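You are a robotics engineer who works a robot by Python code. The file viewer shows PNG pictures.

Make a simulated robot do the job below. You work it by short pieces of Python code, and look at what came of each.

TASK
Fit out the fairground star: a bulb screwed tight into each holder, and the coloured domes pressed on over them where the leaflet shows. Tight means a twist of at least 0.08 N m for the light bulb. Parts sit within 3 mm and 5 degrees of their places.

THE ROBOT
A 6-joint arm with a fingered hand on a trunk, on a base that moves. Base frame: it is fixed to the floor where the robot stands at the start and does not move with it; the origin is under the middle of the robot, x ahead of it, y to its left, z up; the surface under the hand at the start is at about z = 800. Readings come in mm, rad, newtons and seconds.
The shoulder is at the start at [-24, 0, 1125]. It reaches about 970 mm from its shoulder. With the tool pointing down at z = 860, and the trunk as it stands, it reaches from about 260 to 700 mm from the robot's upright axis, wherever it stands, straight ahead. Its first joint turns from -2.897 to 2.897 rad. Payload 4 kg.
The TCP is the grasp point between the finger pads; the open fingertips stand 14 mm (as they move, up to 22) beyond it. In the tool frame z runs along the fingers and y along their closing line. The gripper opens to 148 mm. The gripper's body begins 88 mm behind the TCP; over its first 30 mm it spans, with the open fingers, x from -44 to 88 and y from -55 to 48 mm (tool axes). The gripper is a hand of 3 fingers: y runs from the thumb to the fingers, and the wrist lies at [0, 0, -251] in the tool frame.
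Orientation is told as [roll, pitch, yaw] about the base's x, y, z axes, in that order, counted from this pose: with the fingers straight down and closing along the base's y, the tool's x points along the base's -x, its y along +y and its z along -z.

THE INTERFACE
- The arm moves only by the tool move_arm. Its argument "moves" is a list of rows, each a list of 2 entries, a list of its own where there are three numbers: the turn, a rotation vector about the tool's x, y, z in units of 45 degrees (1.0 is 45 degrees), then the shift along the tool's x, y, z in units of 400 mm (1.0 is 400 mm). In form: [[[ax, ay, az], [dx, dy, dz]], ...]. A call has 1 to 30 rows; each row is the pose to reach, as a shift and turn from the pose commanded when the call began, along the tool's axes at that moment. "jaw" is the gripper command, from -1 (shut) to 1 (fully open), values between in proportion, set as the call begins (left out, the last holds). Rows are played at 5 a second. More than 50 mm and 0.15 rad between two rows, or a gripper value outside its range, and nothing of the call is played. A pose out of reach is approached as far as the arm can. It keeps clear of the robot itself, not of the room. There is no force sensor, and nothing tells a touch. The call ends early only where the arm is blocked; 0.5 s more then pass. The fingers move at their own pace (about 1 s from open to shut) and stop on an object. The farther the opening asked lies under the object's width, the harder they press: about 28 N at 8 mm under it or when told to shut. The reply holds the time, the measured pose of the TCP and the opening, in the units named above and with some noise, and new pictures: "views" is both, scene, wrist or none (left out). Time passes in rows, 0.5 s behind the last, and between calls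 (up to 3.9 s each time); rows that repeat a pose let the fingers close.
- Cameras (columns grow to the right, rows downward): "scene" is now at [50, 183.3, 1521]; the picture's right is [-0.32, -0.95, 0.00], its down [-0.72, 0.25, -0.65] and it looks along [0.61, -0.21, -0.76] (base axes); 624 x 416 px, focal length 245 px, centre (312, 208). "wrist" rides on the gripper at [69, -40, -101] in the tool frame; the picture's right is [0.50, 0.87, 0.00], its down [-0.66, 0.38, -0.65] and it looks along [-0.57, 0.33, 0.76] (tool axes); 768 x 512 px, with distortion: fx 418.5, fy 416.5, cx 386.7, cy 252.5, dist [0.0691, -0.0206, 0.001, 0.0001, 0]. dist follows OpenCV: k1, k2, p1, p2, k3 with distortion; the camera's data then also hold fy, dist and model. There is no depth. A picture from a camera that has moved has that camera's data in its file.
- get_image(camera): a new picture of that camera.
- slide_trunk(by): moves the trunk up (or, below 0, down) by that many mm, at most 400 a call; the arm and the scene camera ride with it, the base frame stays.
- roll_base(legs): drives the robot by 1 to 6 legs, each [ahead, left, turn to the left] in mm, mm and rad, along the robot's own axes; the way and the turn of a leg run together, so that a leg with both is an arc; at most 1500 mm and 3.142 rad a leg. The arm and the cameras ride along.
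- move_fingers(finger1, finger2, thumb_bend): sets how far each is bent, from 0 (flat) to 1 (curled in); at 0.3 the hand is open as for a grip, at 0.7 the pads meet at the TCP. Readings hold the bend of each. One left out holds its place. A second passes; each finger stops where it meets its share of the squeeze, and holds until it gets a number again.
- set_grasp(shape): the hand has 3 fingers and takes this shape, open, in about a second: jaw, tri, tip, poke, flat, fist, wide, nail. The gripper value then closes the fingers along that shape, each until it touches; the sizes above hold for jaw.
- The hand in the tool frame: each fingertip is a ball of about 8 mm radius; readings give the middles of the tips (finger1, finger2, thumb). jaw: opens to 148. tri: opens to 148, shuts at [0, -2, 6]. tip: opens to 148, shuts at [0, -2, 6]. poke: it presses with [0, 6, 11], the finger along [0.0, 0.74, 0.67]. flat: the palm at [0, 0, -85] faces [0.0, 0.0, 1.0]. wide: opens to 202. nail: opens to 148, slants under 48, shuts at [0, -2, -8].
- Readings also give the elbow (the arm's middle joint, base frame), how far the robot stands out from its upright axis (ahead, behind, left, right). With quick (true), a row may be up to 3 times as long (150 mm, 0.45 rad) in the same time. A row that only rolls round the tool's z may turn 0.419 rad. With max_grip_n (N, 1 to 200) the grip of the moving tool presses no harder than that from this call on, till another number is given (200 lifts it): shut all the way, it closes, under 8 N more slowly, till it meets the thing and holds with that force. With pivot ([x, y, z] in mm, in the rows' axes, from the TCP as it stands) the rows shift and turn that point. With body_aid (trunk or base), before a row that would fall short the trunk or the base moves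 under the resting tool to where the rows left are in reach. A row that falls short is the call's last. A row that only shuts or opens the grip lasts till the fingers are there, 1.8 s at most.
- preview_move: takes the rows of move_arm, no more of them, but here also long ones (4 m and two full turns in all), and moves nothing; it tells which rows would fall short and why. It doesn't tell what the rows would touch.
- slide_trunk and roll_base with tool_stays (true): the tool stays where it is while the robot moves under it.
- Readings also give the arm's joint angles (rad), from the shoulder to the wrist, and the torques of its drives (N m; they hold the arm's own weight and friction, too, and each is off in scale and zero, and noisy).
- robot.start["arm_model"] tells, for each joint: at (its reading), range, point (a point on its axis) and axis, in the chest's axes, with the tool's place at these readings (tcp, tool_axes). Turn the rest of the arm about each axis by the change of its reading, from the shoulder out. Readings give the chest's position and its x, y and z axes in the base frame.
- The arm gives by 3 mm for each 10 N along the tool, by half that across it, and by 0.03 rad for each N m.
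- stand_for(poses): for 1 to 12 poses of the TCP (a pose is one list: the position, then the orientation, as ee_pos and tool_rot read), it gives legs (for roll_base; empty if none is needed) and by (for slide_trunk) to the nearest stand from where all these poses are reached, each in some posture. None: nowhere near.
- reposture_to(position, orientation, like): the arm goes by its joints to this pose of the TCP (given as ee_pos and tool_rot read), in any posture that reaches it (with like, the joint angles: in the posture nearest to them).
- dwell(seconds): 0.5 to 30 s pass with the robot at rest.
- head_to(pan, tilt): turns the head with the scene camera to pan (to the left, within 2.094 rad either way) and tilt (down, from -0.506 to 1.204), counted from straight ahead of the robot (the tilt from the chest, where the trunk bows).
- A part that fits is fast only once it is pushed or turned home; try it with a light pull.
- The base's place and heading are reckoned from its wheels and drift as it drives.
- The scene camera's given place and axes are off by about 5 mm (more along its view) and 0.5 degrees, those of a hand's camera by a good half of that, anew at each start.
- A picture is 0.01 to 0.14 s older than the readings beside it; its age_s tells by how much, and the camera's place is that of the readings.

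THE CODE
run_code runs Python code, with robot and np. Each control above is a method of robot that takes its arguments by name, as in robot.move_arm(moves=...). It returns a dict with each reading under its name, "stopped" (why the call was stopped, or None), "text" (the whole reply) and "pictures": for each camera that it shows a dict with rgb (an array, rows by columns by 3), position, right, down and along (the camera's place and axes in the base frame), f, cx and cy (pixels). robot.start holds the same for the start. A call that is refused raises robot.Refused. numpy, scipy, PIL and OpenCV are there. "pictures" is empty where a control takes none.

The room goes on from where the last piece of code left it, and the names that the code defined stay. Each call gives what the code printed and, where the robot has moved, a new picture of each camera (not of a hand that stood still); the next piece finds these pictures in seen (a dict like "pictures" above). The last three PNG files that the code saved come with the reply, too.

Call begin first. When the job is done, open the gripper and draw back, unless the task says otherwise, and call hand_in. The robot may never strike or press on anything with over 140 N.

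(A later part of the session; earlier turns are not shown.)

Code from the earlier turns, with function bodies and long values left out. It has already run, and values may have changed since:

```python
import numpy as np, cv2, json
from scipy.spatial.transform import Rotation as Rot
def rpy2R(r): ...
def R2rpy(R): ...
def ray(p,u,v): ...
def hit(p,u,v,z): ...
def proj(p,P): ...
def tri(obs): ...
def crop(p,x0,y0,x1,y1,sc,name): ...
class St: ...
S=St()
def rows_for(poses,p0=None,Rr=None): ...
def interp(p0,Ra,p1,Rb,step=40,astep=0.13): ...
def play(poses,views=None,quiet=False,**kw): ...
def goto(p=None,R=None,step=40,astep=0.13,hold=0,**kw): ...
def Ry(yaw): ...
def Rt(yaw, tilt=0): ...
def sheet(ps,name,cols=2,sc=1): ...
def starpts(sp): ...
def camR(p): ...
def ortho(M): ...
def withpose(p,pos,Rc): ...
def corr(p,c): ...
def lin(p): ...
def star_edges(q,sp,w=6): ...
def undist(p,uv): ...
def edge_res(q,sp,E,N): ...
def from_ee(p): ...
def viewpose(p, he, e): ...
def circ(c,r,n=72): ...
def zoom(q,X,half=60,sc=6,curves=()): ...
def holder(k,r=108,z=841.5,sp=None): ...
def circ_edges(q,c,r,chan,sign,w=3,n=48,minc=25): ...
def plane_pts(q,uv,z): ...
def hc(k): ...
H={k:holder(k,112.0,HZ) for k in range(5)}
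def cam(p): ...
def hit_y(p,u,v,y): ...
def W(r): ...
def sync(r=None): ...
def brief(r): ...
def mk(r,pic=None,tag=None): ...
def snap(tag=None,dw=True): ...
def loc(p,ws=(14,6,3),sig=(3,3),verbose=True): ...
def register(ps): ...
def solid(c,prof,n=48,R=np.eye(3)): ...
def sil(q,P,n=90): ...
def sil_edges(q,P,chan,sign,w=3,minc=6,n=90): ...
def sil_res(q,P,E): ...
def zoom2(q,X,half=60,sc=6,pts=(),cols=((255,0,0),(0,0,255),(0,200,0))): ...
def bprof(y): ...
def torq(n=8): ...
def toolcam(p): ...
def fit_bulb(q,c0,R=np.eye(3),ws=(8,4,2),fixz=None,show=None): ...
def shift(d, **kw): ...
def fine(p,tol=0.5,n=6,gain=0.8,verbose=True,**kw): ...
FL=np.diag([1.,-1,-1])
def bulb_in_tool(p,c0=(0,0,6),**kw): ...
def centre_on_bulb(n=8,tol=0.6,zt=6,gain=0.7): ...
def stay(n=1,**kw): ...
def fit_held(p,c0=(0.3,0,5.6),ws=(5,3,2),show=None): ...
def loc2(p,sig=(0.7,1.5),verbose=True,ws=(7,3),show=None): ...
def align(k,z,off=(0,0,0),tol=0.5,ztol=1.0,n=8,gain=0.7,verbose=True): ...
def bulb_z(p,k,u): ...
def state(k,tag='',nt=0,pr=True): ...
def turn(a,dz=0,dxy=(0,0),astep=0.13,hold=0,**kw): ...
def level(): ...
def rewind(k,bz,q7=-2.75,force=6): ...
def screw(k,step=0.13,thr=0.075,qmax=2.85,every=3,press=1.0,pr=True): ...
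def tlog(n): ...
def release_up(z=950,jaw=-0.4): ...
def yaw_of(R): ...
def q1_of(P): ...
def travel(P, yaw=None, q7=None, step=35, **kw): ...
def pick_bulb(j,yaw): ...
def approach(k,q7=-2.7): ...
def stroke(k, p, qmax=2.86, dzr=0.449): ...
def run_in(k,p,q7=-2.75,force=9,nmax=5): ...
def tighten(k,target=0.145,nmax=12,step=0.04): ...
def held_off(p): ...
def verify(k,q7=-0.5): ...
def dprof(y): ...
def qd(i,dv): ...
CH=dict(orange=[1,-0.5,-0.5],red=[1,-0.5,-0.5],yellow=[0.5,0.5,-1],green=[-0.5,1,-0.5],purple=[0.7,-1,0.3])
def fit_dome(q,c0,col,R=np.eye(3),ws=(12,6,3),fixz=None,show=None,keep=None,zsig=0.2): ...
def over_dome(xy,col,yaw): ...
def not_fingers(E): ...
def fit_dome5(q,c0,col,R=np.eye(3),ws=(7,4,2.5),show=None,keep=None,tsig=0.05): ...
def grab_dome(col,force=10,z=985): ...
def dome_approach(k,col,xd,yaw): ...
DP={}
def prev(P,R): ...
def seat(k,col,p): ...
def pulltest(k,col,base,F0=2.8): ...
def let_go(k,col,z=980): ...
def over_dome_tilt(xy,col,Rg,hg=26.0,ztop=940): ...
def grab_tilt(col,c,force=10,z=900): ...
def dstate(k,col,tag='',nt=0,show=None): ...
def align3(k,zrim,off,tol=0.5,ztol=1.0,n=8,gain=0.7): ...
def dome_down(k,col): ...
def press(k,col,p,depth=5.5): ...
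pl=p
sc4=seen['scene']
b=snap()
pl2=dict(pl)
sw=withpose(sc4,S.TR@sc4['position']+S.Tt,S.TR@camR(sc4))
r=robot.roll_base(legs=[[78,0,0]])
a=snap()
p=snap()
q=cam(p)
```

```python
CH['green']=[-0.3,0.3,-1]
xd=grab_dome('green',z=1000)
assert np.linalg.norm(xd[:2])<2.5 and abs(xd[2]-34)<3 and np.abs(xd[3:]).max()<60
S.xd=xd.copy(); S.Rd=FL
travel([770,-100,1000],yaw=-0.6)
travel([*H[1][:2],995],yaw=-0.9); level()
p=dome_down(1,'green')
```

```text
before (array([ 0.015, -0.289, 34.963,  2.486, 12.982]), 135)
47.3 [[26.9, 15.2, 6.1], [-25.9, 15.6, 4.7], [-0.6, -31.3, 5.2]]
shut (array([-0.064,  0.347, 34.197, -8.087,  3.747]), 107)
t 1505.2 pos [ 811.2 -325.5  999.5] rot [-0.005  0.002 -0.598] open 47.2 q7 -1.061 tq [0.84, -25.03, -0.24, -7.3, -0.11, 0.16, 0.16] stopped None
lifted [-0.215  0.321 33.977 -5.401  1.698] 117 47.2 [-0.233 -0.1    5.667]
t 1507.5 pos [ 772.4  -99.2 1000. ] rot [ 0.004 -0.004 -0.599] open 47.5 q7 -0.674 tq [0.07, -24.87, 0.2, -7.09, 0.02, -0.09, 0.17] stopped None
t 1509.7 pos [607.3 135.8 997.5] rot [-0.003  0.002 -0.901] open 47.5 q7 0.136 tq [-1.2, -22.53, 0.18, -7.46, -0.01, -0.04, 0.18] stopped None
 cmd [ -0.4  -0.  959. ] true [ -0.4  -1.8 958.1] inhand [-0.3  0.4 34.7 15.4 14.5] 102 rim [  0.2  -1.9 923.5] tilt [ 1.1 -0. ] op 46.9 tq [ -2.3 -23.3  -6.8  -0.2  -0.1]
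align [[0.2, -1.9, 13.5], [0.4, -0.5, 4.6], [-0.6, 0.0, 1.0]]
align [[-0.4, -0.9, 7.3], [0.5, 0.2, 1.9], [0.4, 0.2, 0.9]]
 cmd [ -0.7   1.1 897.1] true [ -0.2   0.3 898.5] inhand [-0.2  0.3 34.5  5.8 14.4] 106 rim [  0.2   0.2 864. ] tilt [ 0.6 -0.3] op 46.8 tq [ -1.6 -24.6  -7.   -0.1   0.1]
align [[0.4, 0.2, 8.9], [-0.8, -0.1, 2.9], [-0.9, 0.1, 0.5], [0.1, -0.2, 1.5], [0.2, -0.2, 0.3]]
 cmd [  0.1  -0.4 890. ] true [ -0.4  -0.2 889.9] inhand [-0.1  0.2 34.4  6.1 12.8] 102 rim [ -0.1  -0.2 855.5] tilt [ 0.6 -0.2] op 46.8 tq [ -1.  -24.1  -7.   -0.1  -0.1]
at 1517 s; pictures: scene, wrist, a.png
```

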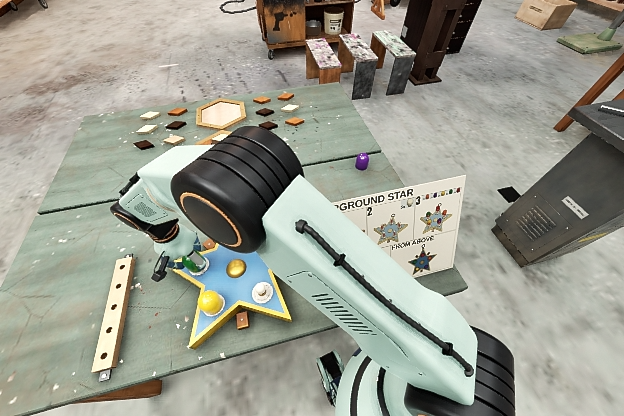

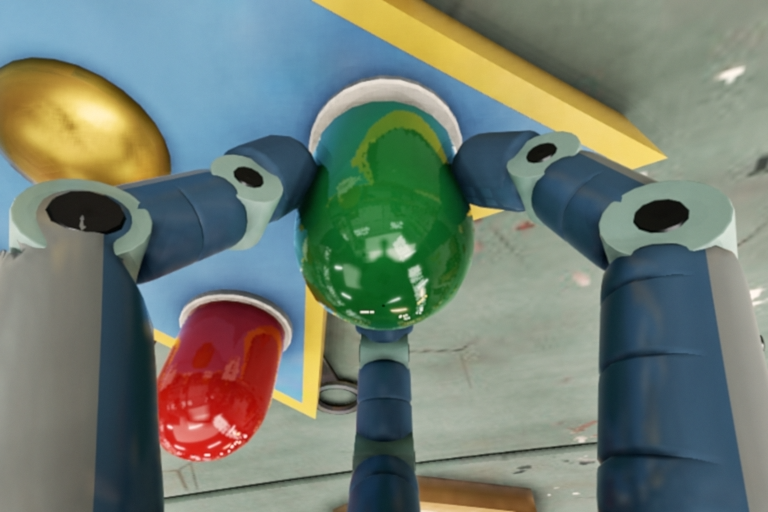

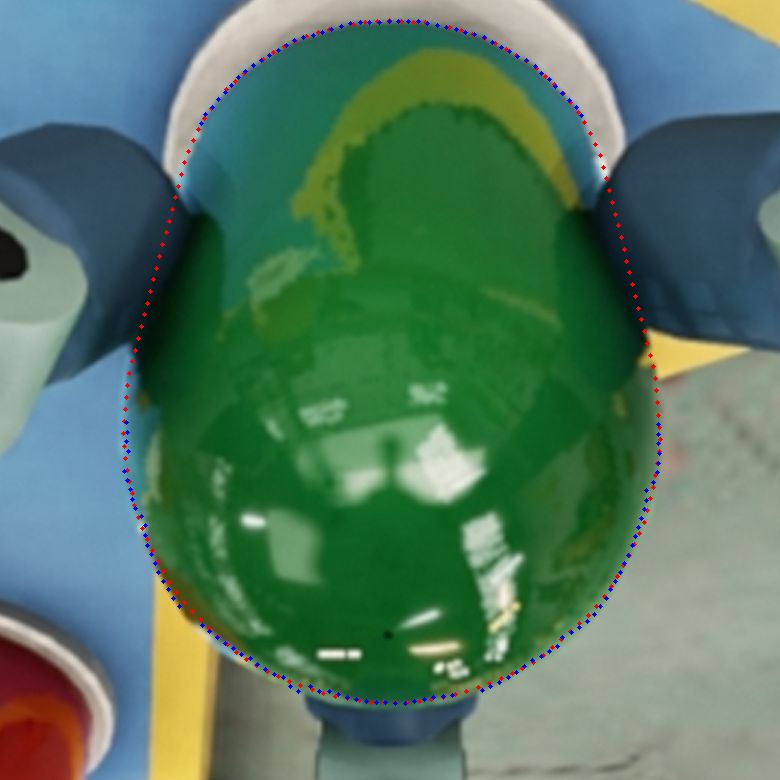

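```python
p,base=press(1,'green',p); print(base)
if p['rim'][2]<847: ok=pulltest(1,'green',base,F0=3.0); print(ok)
```

```text
cmd [  0.1  -0.4 888.5] true [ -0.9   0.  888.2] inhand [-0.1  0.2 34.3  5.2 11. ] 97 rim [ -0.5  -0.  853.8] tilt [ 0.4 -0.2] op 46.8 tq [ -1.8 -24.1  -6.5  -0.1   0. ]
 cmd [  0.1  -0.4 887. ] true [ -0.6   0.5 886.6] inhand [-0.   0.3 34.3  3.2  9.9] 99 rim [ -0.2   0.6 852.4] tilt [ 0.3 -0.2] op 46.8 tq [ -1.5 -23.8  -6.4  -0.1   0.1]
 cmd [  0.2  -0.6 885.5] true [ -0.5   0.6 885.6] inhand [ 0.1  0.4 34.3  1.5 11.3] 100 rim [ -0.1   0.8 851.3] tilt [ 0.3 -0.3] op 46.9 tq [ -1.9 -24.2  -6.2  -0.1   0. ]
 cmd [  0.2  -0.9 884. ] true [ -0.6   0.5 883.9] inhand [-0.2  0.4 34.2  0.7  7.8] 91 rim [ -0.    0.6 849.7] tilt [ 0.1 -0.2] op 46.9 tq [ -1.7 -24.3  -6.6  -0.1   0.1]
 cmd [  0.3  -1.2 882.5] true [ -0.5   0.6 882.3] inhand [  0.1   1.5  34.5 -22.   22.4] 84 rim [  0.6   1.6 847.8] tilt [-0.3 -1.7] op 46.9 tq [ -1.5 -24.2  -6.5  -0.1   0. ]
 cmd [  0.   -1.8 881. ] true [ -1.   -0.4 881.3] inhand [ -1.2  -1.7  34.1  52.6 -21.8] 78 rim [ -1.4  -2.5 847.2] tilt [1.4 3. ] op 46.9 tq [ -1.7 -24.   -6.7  -0.1   0. ]
 cmd [  0.6  -0.8 879.5] true [ -0.6   0.5 880.3] inhand [  1.1   2.1  34.4 -39.4  43.9] 81 rim [  0.5   2.6 845.9] tilt [-0.4 -3.3] op 47.0 tq [ -1.8 -24.4  -6.4  -0.1   0.1]
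 cmd [  0.6  -0.8 878. ] true [ -0.6   0.4 878.9] inhand [  1.1   1.6  34.3 -21.   50.5] 81 rim [  0.1   2.3 844.6] tilt [ 0.7 -3. ] op 47.0 tq [ -1.8 -23.1  -5.7   0.    0.1]
 cmd [  0.6  -0.8 876.5] true [ -0.2   0.1 878.4] inhand [-0.4  0.2 33.5  9.7  9.5] 91 rim [  0.3  -0.1 845. ] tilt [ 0.5 -0.1] op 47.4 tq [ -2.3 -20.5  -4.6   0.2   0. ]
 cmd [  0.6  -0.8 875. ] true [ -0.1   0.1 878.1] inhand [-0.3  0.1 33.2 10.6  8.4] 92 rim [  0.3  -0.1 844.9] tilt [0.6 0. ] op 47.2 tq [ -1.5 -19.   -4.4  -0.   -0.1]
 cmd [  0.6  -0.8 873.5] true [ -0.1   0.  877.6] inhand [-0.3  0.1 33.  19.5 19.8] 91 rim [  0.3  -0.2 844.6] tilt [ 1.3 -0.2] op 47.8 tq [ -1.3 -17.9  -4.   -0.1  -0.1]
 cmd [  0.6  -0.8 872. ] true [ -0.1   0.  877.4] inhand [-0.3  0.1 32.5 13.  11.5] 97 rim [  0.3  -0.1 844.9] tilt [ 0.7 -0.1] op 47.8 tq [ -0.9 -16.3  -3.3  -0.1  -0.2]
 cmd [  0.6  -0.8 870.5] true [ -0.1   0.1 877.2] inhand [-0.3  0.  32.3 14.8 13.9] 94 rim [  0.3  -0.1 844.9] tilt [ 0.8 -0.1] op 47.9 tq [ -1.  -15.   -2.7  -0.1  -0.3]
-24.095000000000002
 cmd [  0.6  -0.8 870.5] true [ -0.1   0.1 877.2] inhand [-0.3 -0.  32.4 16.9 15.3] 93 rim [  0.3  -0.2 844.8] tilt [ 1.  -0.1] op 47.9 tq [ -1.  -15.2  -2.7  -0.1  -0.3]
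pull cmd [  0.6  -0.8 876.4] true [ -0.1   0.  878. ] inhand [-0.2  0.2 32.9  9.   9.7] 96 rim [  0.3  -0.1 845. ] tilt [ 0.5 -0.1] op 47.7 tq [ -1.4 -21.1  -5.3  -0.1   0. ]
   F -4.9
pull cmd [  0.6  -0.8 877.1] true [ -0.2   0.  878.2] inhand [-0.3  0.2 33.2 10.  10.2] 94 rim [  0.3  -0.1 845. ] tilt [ 0.5 -0.1] op 47.7 tq [ -1.2 -22.2  -5.6  -0.1   0. ]
   F -2.9
pull cmd [  0.6  -0.8 877.8] true [ -0.2  -0.1 878.1] inhand [-0.2  0.3 33.2 10.2 10.4] 92 rim [  0.3  -0.1 844.9] tilt [ 0.6 -0.1] op 47.7 tq [ -1.5 -22.5  -5.8  -0.1   0.1]
   F -3.0
pull cmd [  0.6  -0.8 878.5] true [ -0.1  -0.1 878.3] inhand [-0.2  0.3 33.4  9.7  9.1] 98 rim [  0.3  -0.1 844.9] tilt [0.6 0. ] op 47.7 tq [ -1.4 -24.2  -6.2  -0.1   0. ]
   F -0.6
pull cmd [  0.6  -0.8 879.2] true [ -0.2  -0.1 878.6] inhand [-0.2  0.2 33.7 12.2 12.2] 94 rim [  0.3  -0.2 844.9] tilt [ 0.8 -0.1] op 47.6 tq [ -1.6 -25.4  -7.3  -0.1  -0.1]
   F 2.5
pull cmd [  0.6  -0.8 879.9] true [ -0.1  -0.1 878.7] inhand [-0.2  0.2 33.7 12.1 11.4] 97 rim [  0.3  -0.2 844.9] tilt [ 0.8 -0. ] op 47.6 tq [ -1.9 -25.9  -7.3  -0.1  -0.1]
   F 2.8
pull cmd [  0.6  -0.8 880.6] true [ -0.   -0.1 878.7] inhand [-0.2  0.2 33.9  9.9  8.8] 102 rim [  0.3  -0.2 844.9] tilt [0.6 0. ] op 47.6 tq [ -2.1 -27.6  -8.6  -0.1  -0.2]
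   F 5.9
final cmd [  0.6  -0.8 878.1] true [ -0.1   0.1 878.1] inhand [-0.3  0.1 33.2 15.7 12. ] 97 rim [  0.3  -0.1 844.9] tilt [0.9 0. ] op 47.7 tq [ -3.2 -22.5  -5.4   0.2  -0.2]
True
at 1555 s; pictures: scene, wrist, a.png
```

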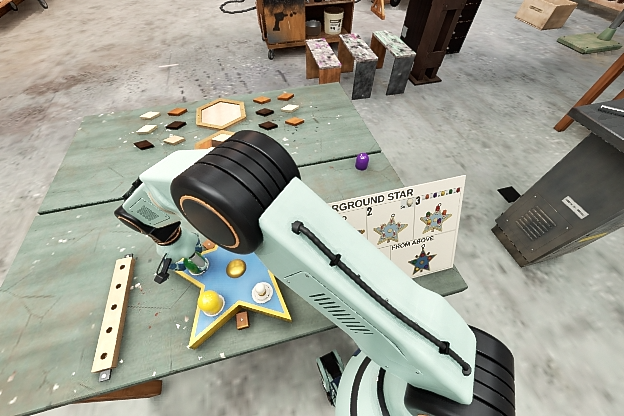

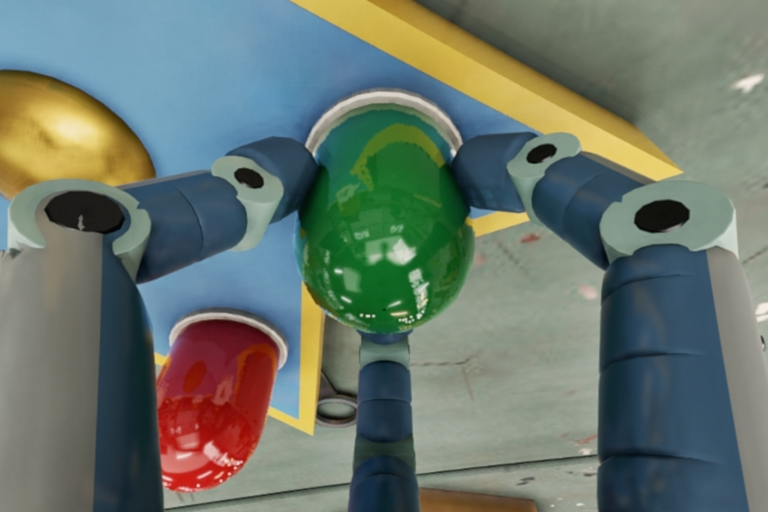

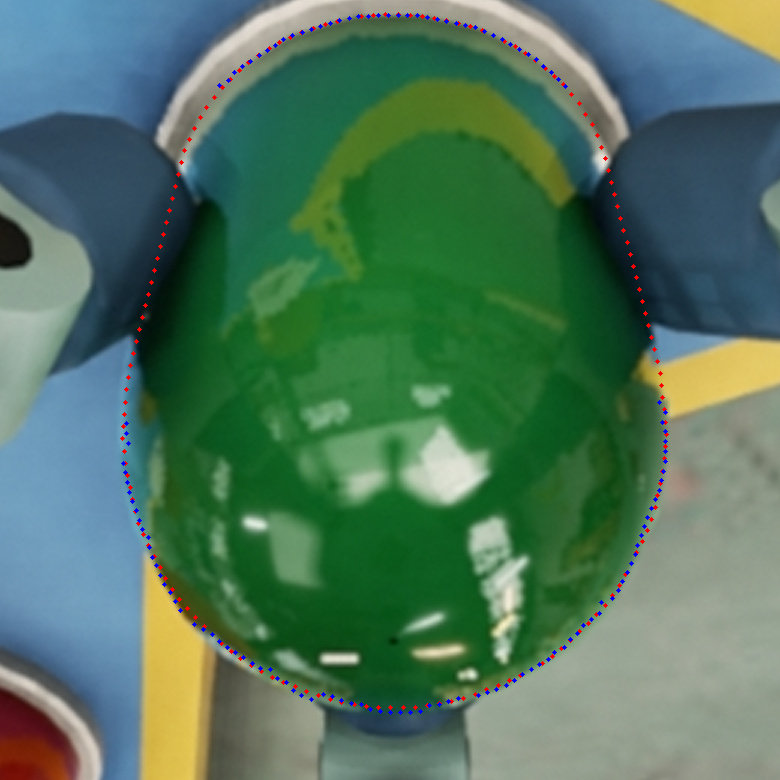

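```python
let_go(1,'green',z=1000)
travel([740,-80,1020],yaw=-0.9)
travel([780,-300,1020],yaw=-0.9)
az=np.arctan2(-527+268,858-164); print(az)
Rg=Rot.from_rotvec(0.28*np.array([np.sin(az),-np.cos(az),0])).as_matrix()@Ry(az-0.52)
print(Rg[:,2]); print(prev([857,-527,832],Rg))
sync(); r=goto([830,-490,980],Rg,step=25,astep=0.06,jaw=0.0); print(r['elbow'])
p=snap(); q=cam(p); print(fit_dome(q,[*DP['purple'],801.8],'purple',fixz=801.8,ws=(15,6,3),show='a.png'))
```

```text
left at [  0.24  -0.2  845.01] [0.5 9.8] 106
t 1563.0 pos [609.4 134.6 998.6] rot [ 0.005 -0.002 -0.898] open 72.4 q7 0.14 tq [-1.55, -22.74, 0.25, -7.06, -0.11, -0.05, 0.22] stopped None
t 1565.0 pos [ 739.4  -80.8 1018.6] rot [-0.002  0.007 -0.899] open 72.4 q7 -0.328 tq [-0.59, -23.3, 0.36, -6.93, -0.16, 0.02, 0.22] stopped None
t 1566.8 pos [ 779.5 -299.9 1021. ] rot [ 0.004  0.002 -0.907] open 72.4 q7 -0.717 tq [0.52, -23.72, -0.12, -7.01, -0.2, -0.01, 0.22] stopped None
-0.3571906431449
[ 0.259 -0.097 -0.961]
every row is in reach
fingertips at the last pose, as now bent (base frame): [[847.0, -489.0, 823.0], [892.0, -546.0, 842.0], [820.0, -561.0, 825.0]]
t 1569.0 pos [ 831.1 -491.9  983. ] rot [ 0.142 -0.248 -0.893] open 73.9 q7 -1.031 tq [1.46, -25.15, 0.38, -7.48, -0.18, -0.39, 0.16] stopped None
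[452.7, -361.2, 1347.1]
(array([ 859.529, -531.239,  799.491]), 112)
at 1569 s; pictures: scene, wrist, a.png
```

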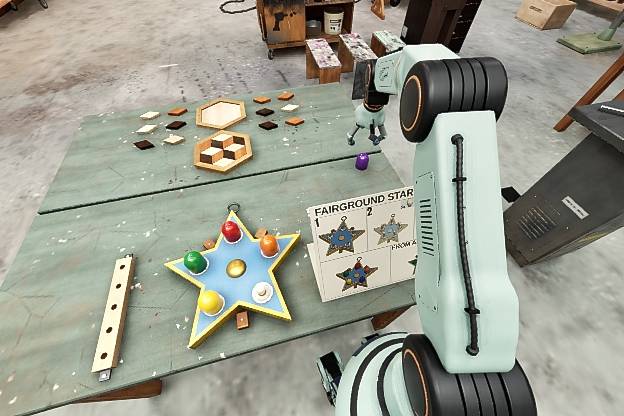

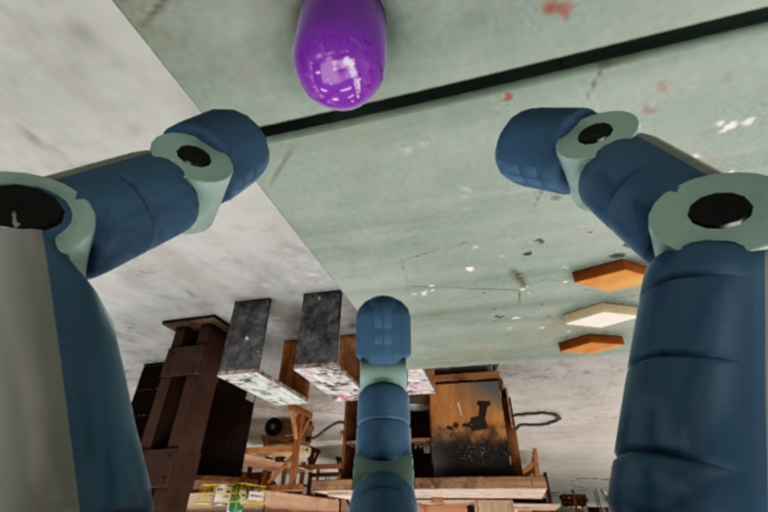

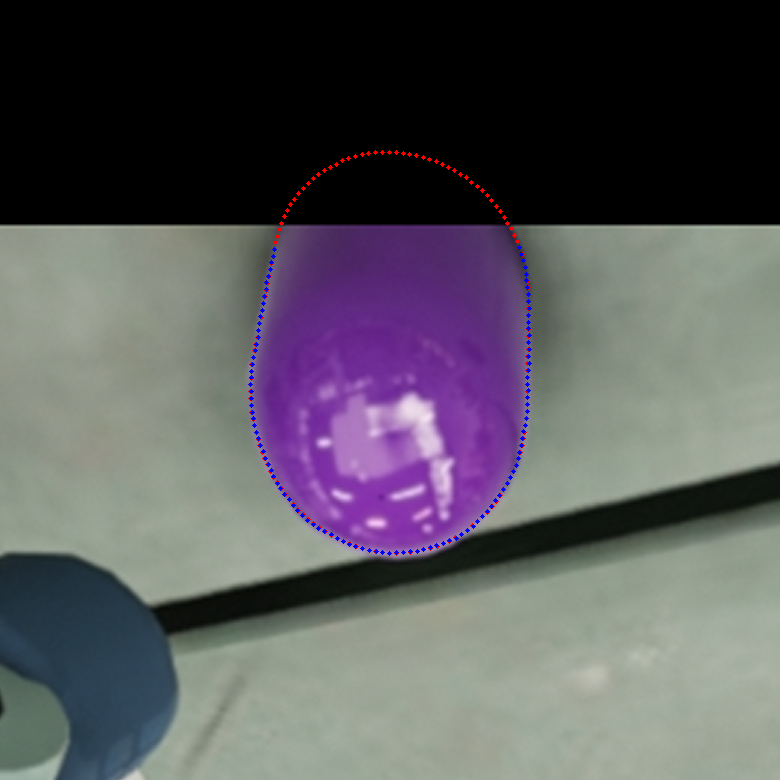

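```python
c=over_dome_tilt(np.array([858.5,-530.5]),'purple',Rg,hg=24.0); print(S.last['elbow'])
```

```text
t 1570.5 pos [ 856.2 -526.6  936.1] rot [ 0.136 -0.241 -0.891] open 73.9 q7 -1.073 tq [1.74, -26.79, 0.26, -7.49, -0.14, -0.29, 0.22] stopped None
seen [ 860.56  -529.504  800.515] 112
fine [[-0.0, -2.6, 14.3], [-2.5, 1.2, 2.0], [0.2, -1.0, 0.9]] err [0.3 0.6 0.5] [ 0.14  -0.243 -0.894]
[-0.61  1.73 -1.06] 107 [ 857.6 -530.8  831. ] [ 0.14  -0.243 -0.894] [0.363, 1.066, 0.0, 0.956, 0.061, 0.717, -1.082]
[-1.29 -0.13 -0.5 ] 111 [ 859.2 -528.3  830.3] [ 0.14  -0.243 -0.894] [0.36, 1.066, 0.0, 0.958, 0.059, 0.716, -1.077]
[-1.19 -0.14 -0.47] 113 [ 859.1 -528.3  830.3] [ 0.14  -0.243 -0.894] [0.36, 1.066, 0.0, 0.958, 0.059, 0.716, -1.077]
[-0.51 -0.41  0.24] 99 [ 858.4 -528.2  829.9] [ 0.14  -0.243 -0.894] [0.36, 1.065, 0.0, 0.963, 0.059, 0.712, -1.079]
[500.5, -391.9, 1230.4]
at 1577 s; pictures: scene, wrist, a.png
```

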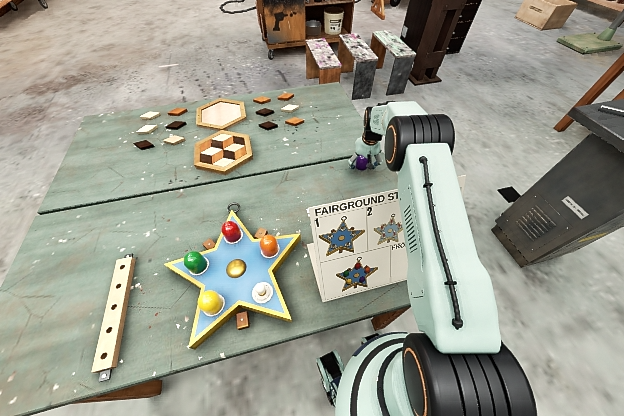

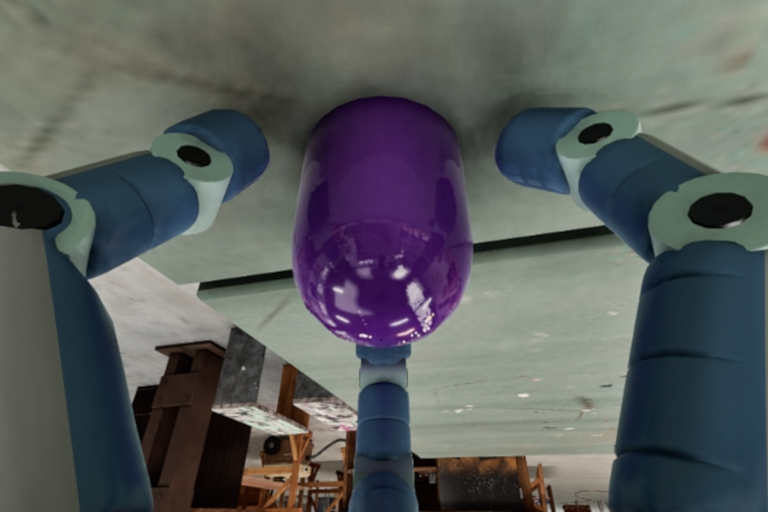

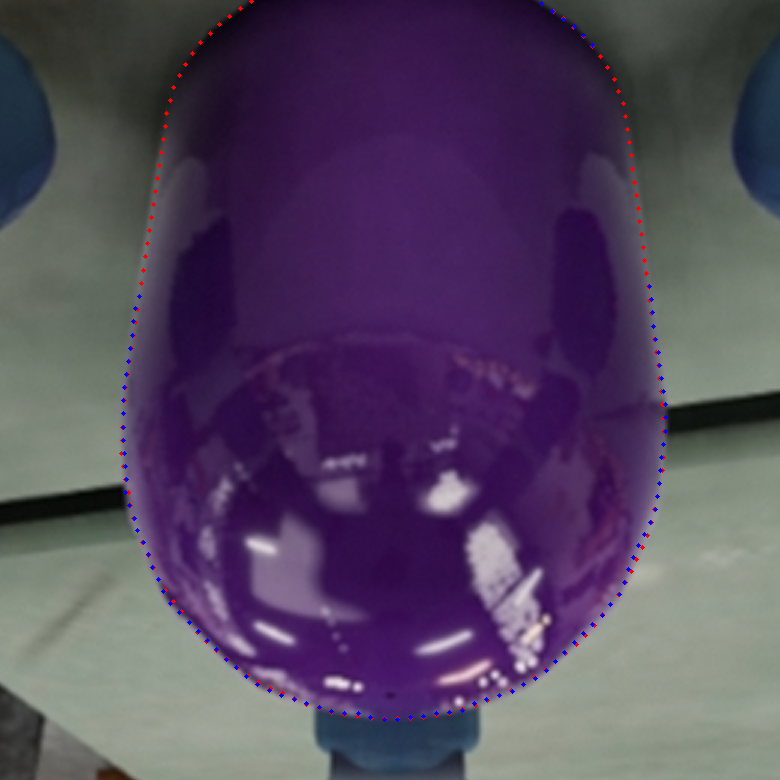

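```python
CH['purple']=[0.4,-1,0.1]
x=grab_tilt('purple',c,z=920)
```

```text
47.2 [[26.4, 16.2, 6.3], [-26.8, 15.8, 5.5], [0.0, -31.4, 6.6]]
shut (array([  5.997,  -3.151,  28.27 , -11.499,  -0.072]), 99)
t 1584.3 pos [ 857.  -529.2  920.3] rot [ 0.145 -0.239 -0.896] open 47.1 q7 -1.087 tq [1.21, -26.41, -0.27, -7.66, -0.21, -0.27, 0.17] stopped None
lifted [  5.782  -3.242  28.309 -17.325 -27.694] 96 47.0 [ 0.133 -0.133  5.633]
at 1585 s; pictures: scene, wrist, a.png
```

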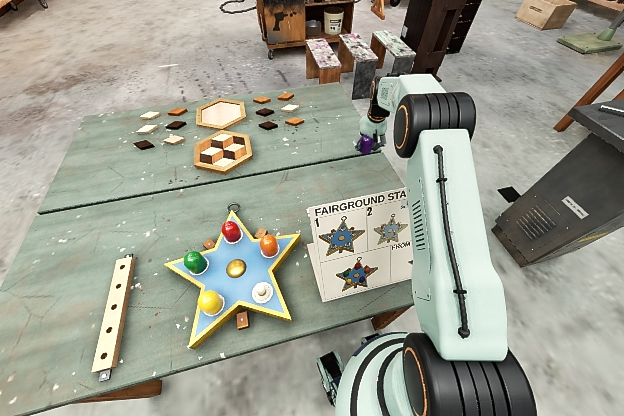

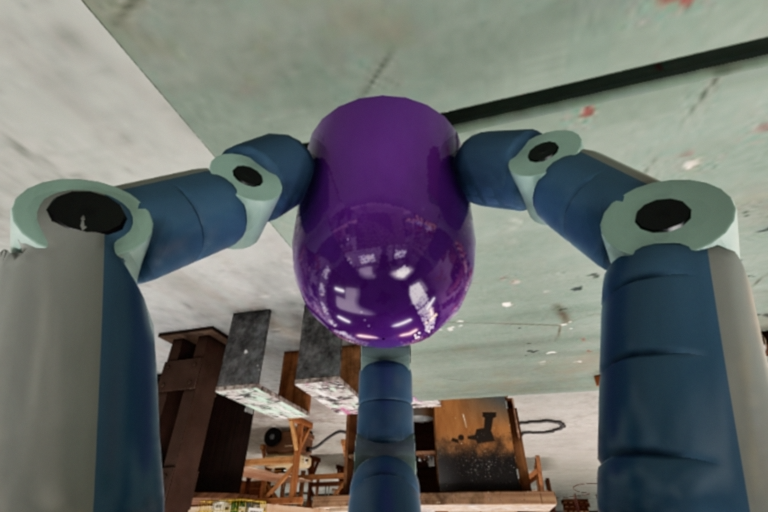

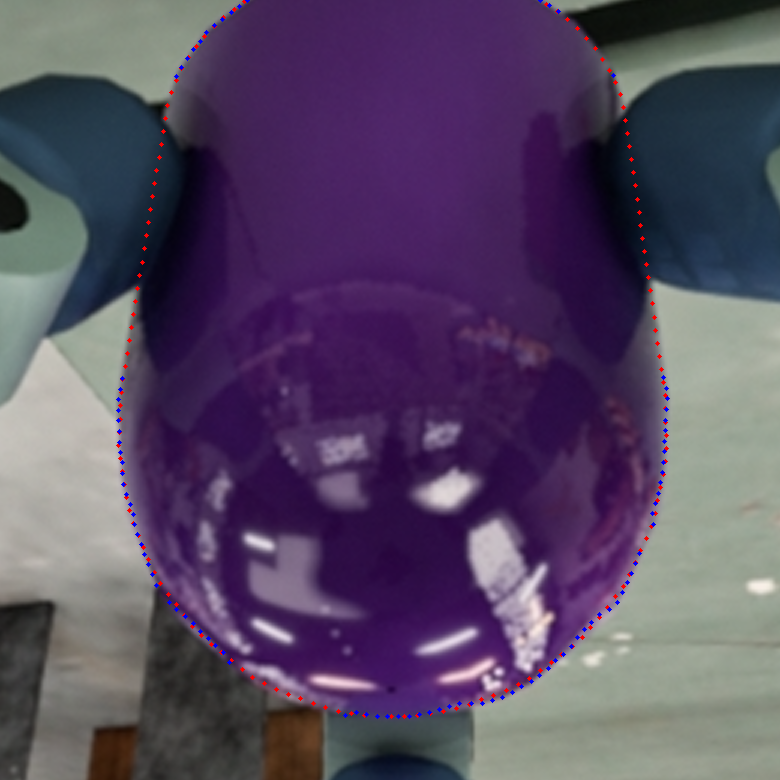

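```python
sync(); Rg2=S.R.copy()
goto([790,-250,920],Rg2,step=25)
sync(); goto([790,-250,840],step=10,quiet=True); fine([790,-250,834],tol=1.0,n=3)
b0=torq(3)[0]; print(b0)
for i in range(7):
    goto(S.p+[0,0,-1.2],quiet=True); t=torq(2)[0]; print(S.p[2].round(1),W(S.last)[0].round(1),(t-b0).round(1))
    if t[1]-b0[1]>1.3: break
stay(3,jaw=-1,max_grip_n=4); stay(4,jaw=-0.2,max_grip_n=4); stay(4,jaw=0.0)
sync(); goto(S.p+[0,0,40],step=8,quiet=True); goto(S.p+[0,0,70],step=15)
p=snap()
```

```text
t 1587.7 pos [ 789.2 -246.9  919.8] rot [ 0.146 -0.243 -0.895] open 48.0 q7 -0.424 tq [0.41, -22.25, -0.18, -6.69, -0.15, -0.14, 0.15] stopped None
fine [[-0.4, -2.4, 4.5], [-0.6, -1.4, 0.1], [0.9, 1.6, 1.9]] err [ 1.2 -0.5 -0.7] [ 0.145 -0.24  -0.894]
[  0.2   -23.977  -0.093  -5.893  -0.173  -0.21    0.213]
832.1 [ 791.2 -250.7  833.6] [ 0.1 -0.1  0.2 -0.3 -0.  -0.  -0. ]
830.9 [ 791.  -251.4  830.7] [-0.   0.2 -0.1  0.2  0.   0.   0. ]
829.7 [ 790.5 -251.1  830.5] [ 0.3 -0.1 -0.  -0.3 -0.   0.   0. ]
828.5 [ 791.4 -250.5  828.5] [-0.1  1.5 -0.1  1.1  0.1  0.2 -0. ]
t 1605.5 pos [ 791.  -249.9  938.9] rot [ 0.145 -0.24  -0.894] open 74.3 q7 -0.454 tq [0.46, -22.1, -0.24, -6.72, -0.23, -0.14, 0.25] stopped None
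at 1606 s; pictures: scene, wrist
```

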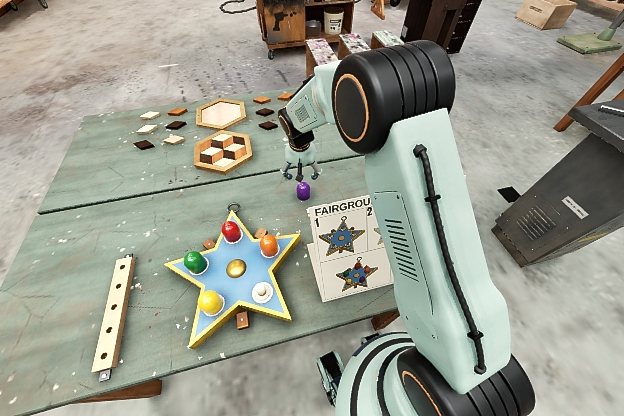

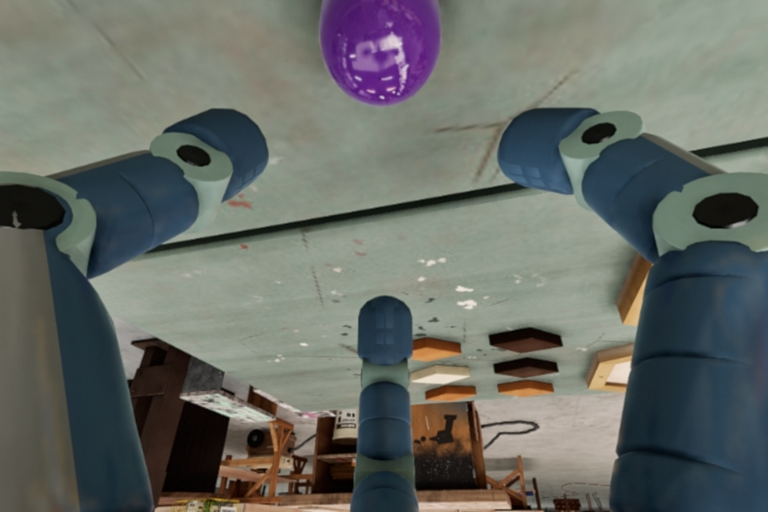

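```python
sync(); goto([792,-251,955],Ry(-0.88),astep=0.06)
S.Rd=FL
c=over_dome(np.array([792.5,-251]),'purple',-0.88)
assert np.linalg.norm(c[:2])<1.8
xd=grab_dome('purple',z=1000)
```

```text
t 1607.3 pos [ 793.6 -252.6  954. ] rot [-0.005 -0.001 -0.885] open 74.3 q7 -0.649 tq [0.69, -24.56, 0.03, -7.2, -0.13, 0.01, 0.24] stopped None
t 1608.1 pos [ 791.2 -247.5  950.6] rot [ 0.002  0.003 -0.875] open 71.7 q7 -0.661 tq [0.13, -24.72, 0.04, -6.97, -0.14, 0.05, 0.22] stopped None
seen [ 791.855 -250.811  800.606] 92
fine [[0.7, -2.0, 16.6], [0.4, -1.2, 3.0], [-1.8, 0.4, -0.3]] err [ 0.9 -0.1  0.3] [ 0.005 -0.003 -0.876]
[-0.82 -0.83 37.4 ] 80 [ 791.9 -250.9  836. ] [ 0.005 -0.003 -0.876]
[ 0.52 -0.42 34.51] 81 [ 792.2 -251.2  833.8] [ 0.005 -0.003 -0.876]
before (array([ 0.641, -0.598, 34.613, 14.887, 18.922]), 114)
46.7 [[26.2, 15.2, 4.9], [-27.0, 14.9, 5.7], [0.3, -30.6, 5.5]]
shut (array([-0.053, -0.574, 33.451,  3.586, 24.373]), 101)
t 1623.2 pos [ 793.  -250.4  997.5] rot [ 0.007 -0.002 -0.876] open 46.7 q7 -0.66 tq [1.08, -23.55, 0.27, -7.48, -0.05, 0.11, 0.19] stopped None
lifted [-0.138 -0.59  33.172  2.284 14.116] 118 46.7 [-0.167 -0.167  5.367]
at 1624 s; pictures: scene, wrist, a.png
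```

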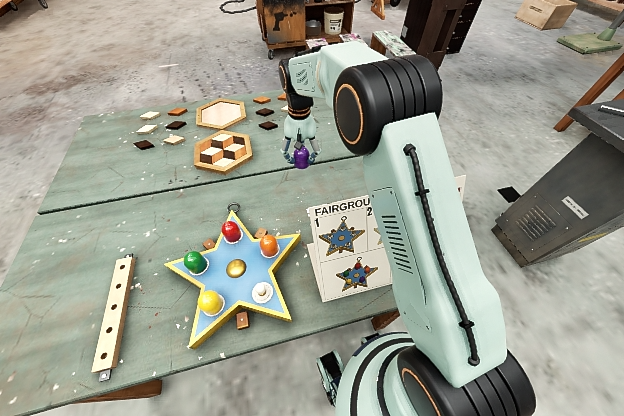

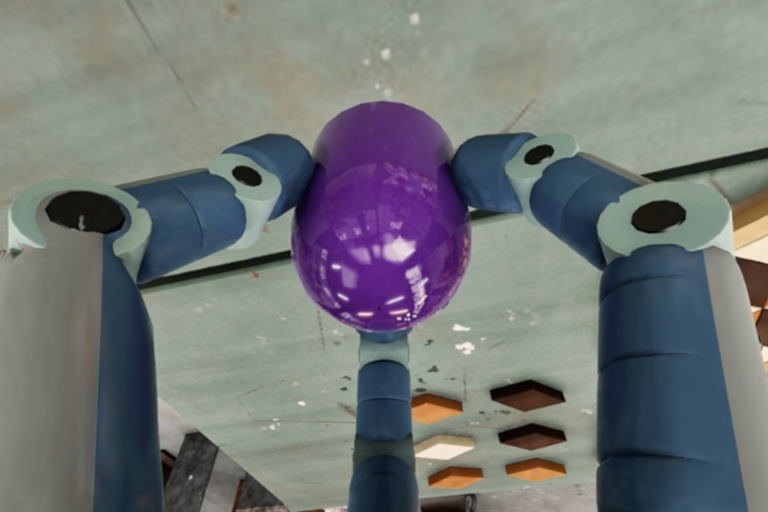

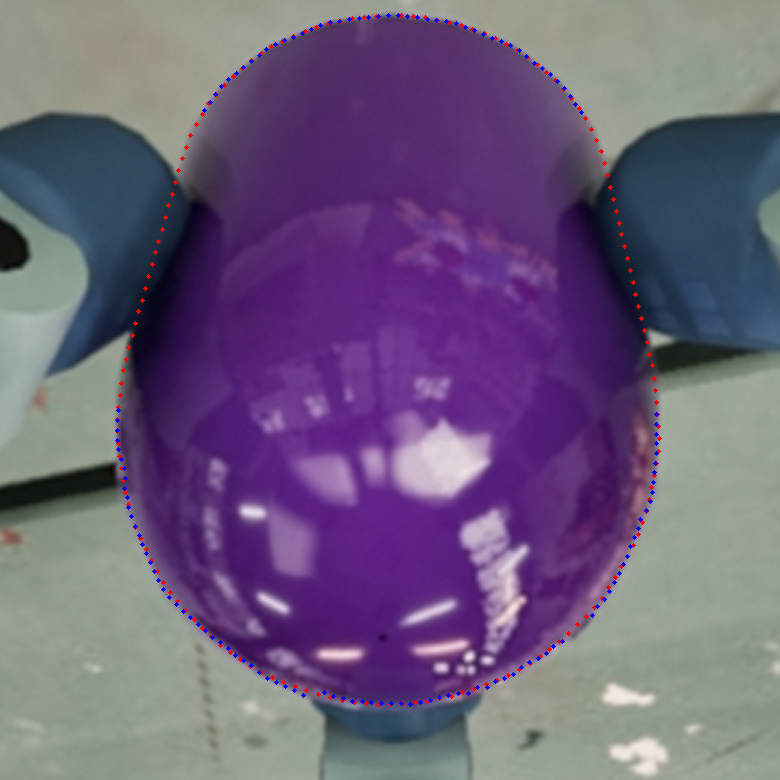

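```python
S.xd=xd.copy()
travel([730,-40,1000],yaw=-0.8,quiet=True)
travel([570,10,1000],yaw=-0.6,quiet=True)
travel([*H[3][:2],995],yaw=-0.5); level()
p=dome_down(3,'purple')
```

```text
t 1628.2 pos [468.8 -27.  994.9] rot [-0.004  0.002 -0.501] open 47.0 q7 -0.272 tq [-0.18, -13.55, -0.09, -5.94, 0.02, 0.17, 0.13] stopped None
 cmd [  0.2   0.4 958.2] true [  2.3   1.  960.5] inhand [-0.5 -0.7 34.5 44.1 28.4] 87 rim [  2.4   0.2 926. ] tilt [2.7 1.3] op 47.0 tq [ -0.2 -15.   -5.2  -0.2  -0.1]
align [[2.3, 0.2, 16.0], [0.3, -0.6, 5.5], [0.2, -0.4, 1.8]]
align [[0.7, 0.2, 8.6], [1.1, 0.6, 2.4], [-0.5, -0.2, 0.2]]
 cmd [  0.1   0.3 896.6] true [ -0.6   0.5 897.7] inhand [-0.1 -0.5 35.3 35.2 95.4] 89 rim [ -0.8   0.2 862.4] tilt [ 5.8 -1.1] op 47.0 tq [ -0.2 -16.4  -4.   -0.1  -0. ]
align [[-0.5, -0.2, 8.2], [1.1, 0.8, 2.0], [0.8, 0.6, 1.2], [-1.4, -0.6, 0.8], [0.0, 0.2, 0.9]]
 cmd [  0.5   0.6 890.7] true [ -0.1   0.9 890.4] inhand [-0.3 -0.8 33.  15.5 11.3] 83 rim [ -0.2   0.2 857.5] tilt [1.  0.2] op 46.8 tq [ -0.8 -16.1  -4.7  -0.    0. ]
at 1636 s; pictures: scene, wrist, a.png
```

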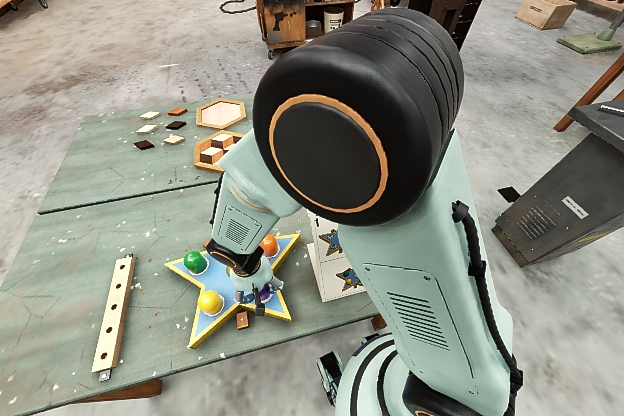

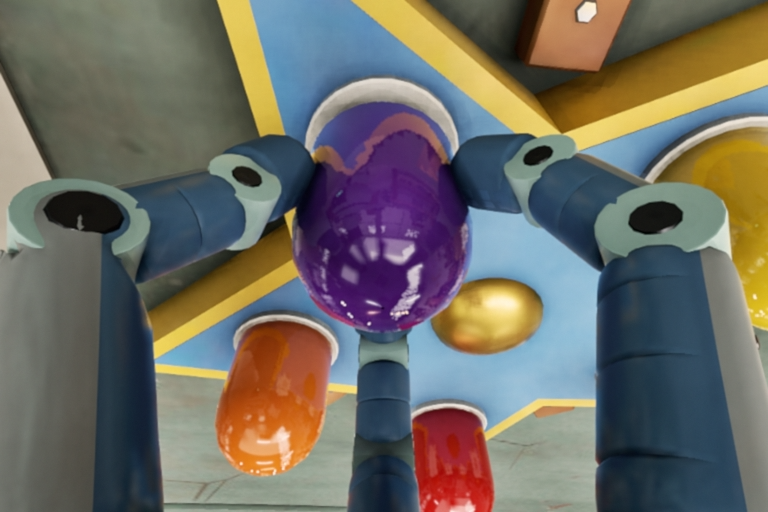

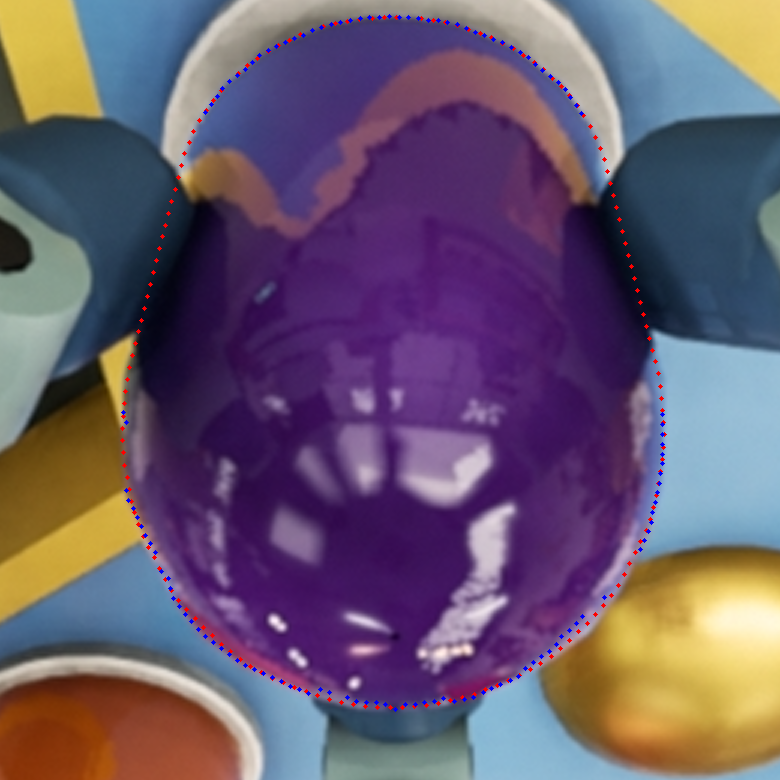

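```python
S.xd=xd.copy()
p,base=press(3,'purple',p); print(base)
if p['rim'][2]<847.3: ok=pulltest(3,'purple',base,F0=2.8); print(ok)
```

```text
cmd [  0.5   0.6 889.2] true [ -0.4   0.  887.6] inhand [-0.2 -0.9 33.  12.3  8. ] 86 rim [ -0.6  -0.7 854.6] tilt [0.8 0.2] op 46.9 tq [ -0.8 -16.6  -4.5  -0.1   0.1]
 cmd [  0.8   0.9 887.7] true [ -0.3   0.1 886.6] inhand [-0.4 -0.8 33.  15.6 11.1] 91 rim [ -0.4  -0.7 853.6] tilt [1.  0.3] op 46.9 tq [ -0.6 -16.3  -4.5  -0.1   0. ]
 cmd [  0.9   1.1 886.2] true [ -0.3   0.1 885.5] inhand [-0.4 -0.7 33.  12.5  9.6] 89 rim [ -0.4  -0.6 852.5] tilt [0.9 0.1] op 46.9 tq [ -0.8 -16.5  -4.2  -0.1   0. ]
 cmd [  1.1   1.4 884.7] true [ -0.3   0.  884.4] inhand [-0.4 -0.9 33.  15.1  6.4] 90 rim [ -0.5  -0.8 851.4] tilt [0.8 0.4] op 46.9 tq [ -1.  -16.6  -4.3  -0.1   0.1]
 cmd [  1.3   1.7 883.2] true [  0.    1.  883.4] inhand [ -0.4  -0.   33.  -12.4  10.2] 85 rim [  0.3   0.9 850.4] tilt [ 0.2 -1.1] op 46.9 tq [ -0.5 -16.3  -4.8  -0.1   0.1]
 cmd [  1.1   1.4 881.7] true [ -0.9   1.2 881.4] inhand [ -0.4  -0.1  32.9 -14.5  13. ] 90 rim [ -0.6   1.1 848.5] tilt [ 0.3 -1.3] op 46.9 tq [ -1.  -16.2  -4.4  -0.1   0.1]
 cmd [  1.4   1.  880.2] true [  0.1   0.9 880.4] inhand [-0.2 -0.5 32.9 -2.6 15.1] 91 rim [ -0.    0.5 847.4] tilt [ 0.7 -0.8] op 46.9 tq [ -0.8 -16.4  -4.3  -0.1   0.1]
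 cmd [  1.4   1.  878.7] true [  0.1   0.9 878.3] inhand [  1.5   1.7  32.8 -63.3  58.3] 75 rim [ -0.4   3.2 845.5] tilt [ 1.2 -5. ] op 46.9 tq [ -0.8 -16.5  -4.2  -0.1   0.1]
 cmd [  1.4   1.  877.2] true [  0.3   0.9 878.1] inhand [-0.4 -0.9 32.7 10.5 10.2] 95 rim [  0.2   0.  845.4] tilt [0.8 0. ] op 47.0 tq [ -0.9 -15.2  -3.6  -0.1   0. ]
 cmd [  1.4   1.  875.7] true [  0.4   0.7 877.5] inhand [-0.2 -0.8 32.1  8.8 10.5] 96 rim [  0.2   0.1 845.4] tilt [ 0.8 -0.1] op 47.4 tq [ -0.3 -13.4  -3.2  -0.2  -0. ]
 cmd [  1.4   1.  874.2] true [  0.4   0.5 877.2] inhand [-0.1 -0.7 31.9 14.9 17.1] 97 rim [  0.1   0.1 845.3] tilt [ 1.2 -0. ] op 47.5 tq [  0.4 -12.2  -2.   -0.3   0.2]
 cmd [  1.4   1.  872.7] true [  0.1   0.3 876.8] inhand [-0.2 -0.4 31.4 14.7 15.9] 104 rim [  0.2   0.1 845.3] tilt [ 1.1 -0.1] op 47.4 tq [  0.1 -11.   -1.7  -0.2   0.3]
 cmd [  1.4   1.  871.2] true [  0.1   0.3 876.3] inhand [-0.3 -0.3 31.   6.4  6.1] 82 rim [  0.3   0.1 845.3] tilt [ 0.3 -0.2] op 48.0 tq [ 0.7 -9.4 -1.  -0.2  0.2]
 cmd [  1.4   1.  869.7] true [  0.1   0.2 876. ] inhand [ -1.2   0.4  31.9 -35.7 -56.7] 55 rim [  1.4   0.2 844.1] tilt [-4.  -0.6] op 48.0 tq [ 0.6 -8.  -0.4 -0.2  0.2]
-16.41
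 cmd [  1.4   1.  869.7] true [  0.1   0.2 876. ] inhand [ -1.2   0.4  32.  -35.4 -57.7] 56 rim [  1.4   0.2 844. ] tilt [-4.1 -0.6] op 48.0 tq [ 0.3 -8.  -0.4 -0.2  0.2]
pull cmd [  1.4   1.  875.2] true [  0.1   0.2 877.1] inhand [-0.2 -0.3 31.6 14.1 15.2] 101 rim [  0.1   0.  845.4] tilt [ 1. -0.] op 48.0 tq [  0.1 -13.9  -2.9  -0.2   0.4]
   F -6.4
pull cmd [  1.4   1.  875.9] true [  0.2   0.2 877.1] inhand [-0.1 -0.3 31.7 15.4 17.7] 106 rim [  0.1   0.1 845.4] tilt [ 1.2 -0.1] op 47.7 tq [  0.1 -13.8  -2.4  -0.2   0.5]
   F -7.0
pull cmd [  1.4   1.  876.6] true [  0.3   0.4 877.1] inhand [-0.1 -0.5 31.7 14.7 16.1] 99 rim [  0.1   0.1 845.4] tilt [1.2 0. ] op 47.6 tq [ -0.6 -14.4  -3.6  -0.1   0.1]
   F -5.5
pull cmd [  1.4   1.  877.3] true [  0.3   0.5 877.3] inhand [-0.1 -0.5 32.  14.2 18.2] 103 rim [  0.1   0.1 845.4] tilt [ 1.3 -0. ] op 47.6 tq [ -0.6 -15.1  -3.2  -0.1   0. ]
   F -3.3
pull cmd [  1.4   1.  878. ] true [  0.3   0.5 877.3] inhand [-0.1 -0.6 31.9 14.5 17. ] 103 rim [  0.1   0.  845.3] tilt [1.2 0. ] op 47.6 tq [ -1.1 -15.   -3.8  -0.   -0. ]
   F -2.8
pull cmd [  1.4   1.  878.7] true [  0.1   0.6 877.3] inhand [-0.4 -0.6 31.9 12.8 14.9] 95 rim [  0.1   0.  845.4] tilt [1. 0.] op 47.6 tq [ -1.8 -14.9  -3.6   0.1   0.1]
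   F -3.7
pull cmd [  1.4   1.  879.4] true [  0.2   0.6 877.7] inhand [-0.3 -0.6 32.2  8.4  8.9] 93 rim [  0.1   0.  845.5] tilt [ 0.7 -0. ] op 47.8 tq [ -0.9 -17.6  -4.3  -0.    0.1]
   F 2.7
pull cmd [  1.4   1.  880.1] true [  0.3   0.6 877.8] inhand [-0.2 -0.7 32.3 13.1 14.7] 98 rim [  0.1   0.  845.5] tilt [1.1 0.1] op 47.8 tq [ -0.7 -17.6  -4.8  -0.1  -0. ]
   F 2.9
final cmd [  1.4   1.  877.6] true [  0.2   0.3 877.2] inhand [-0.2 -0.3 31.9 14.2 17. ] 95 rim [  0.2   0.  845.3] tilt [ 1.2 -0. ] op 47.8 tq [ -0.1 -15.3  -2.9  -0.1   0.6]
True
at 1678 s; pictures: scene, wrist, a.png
```

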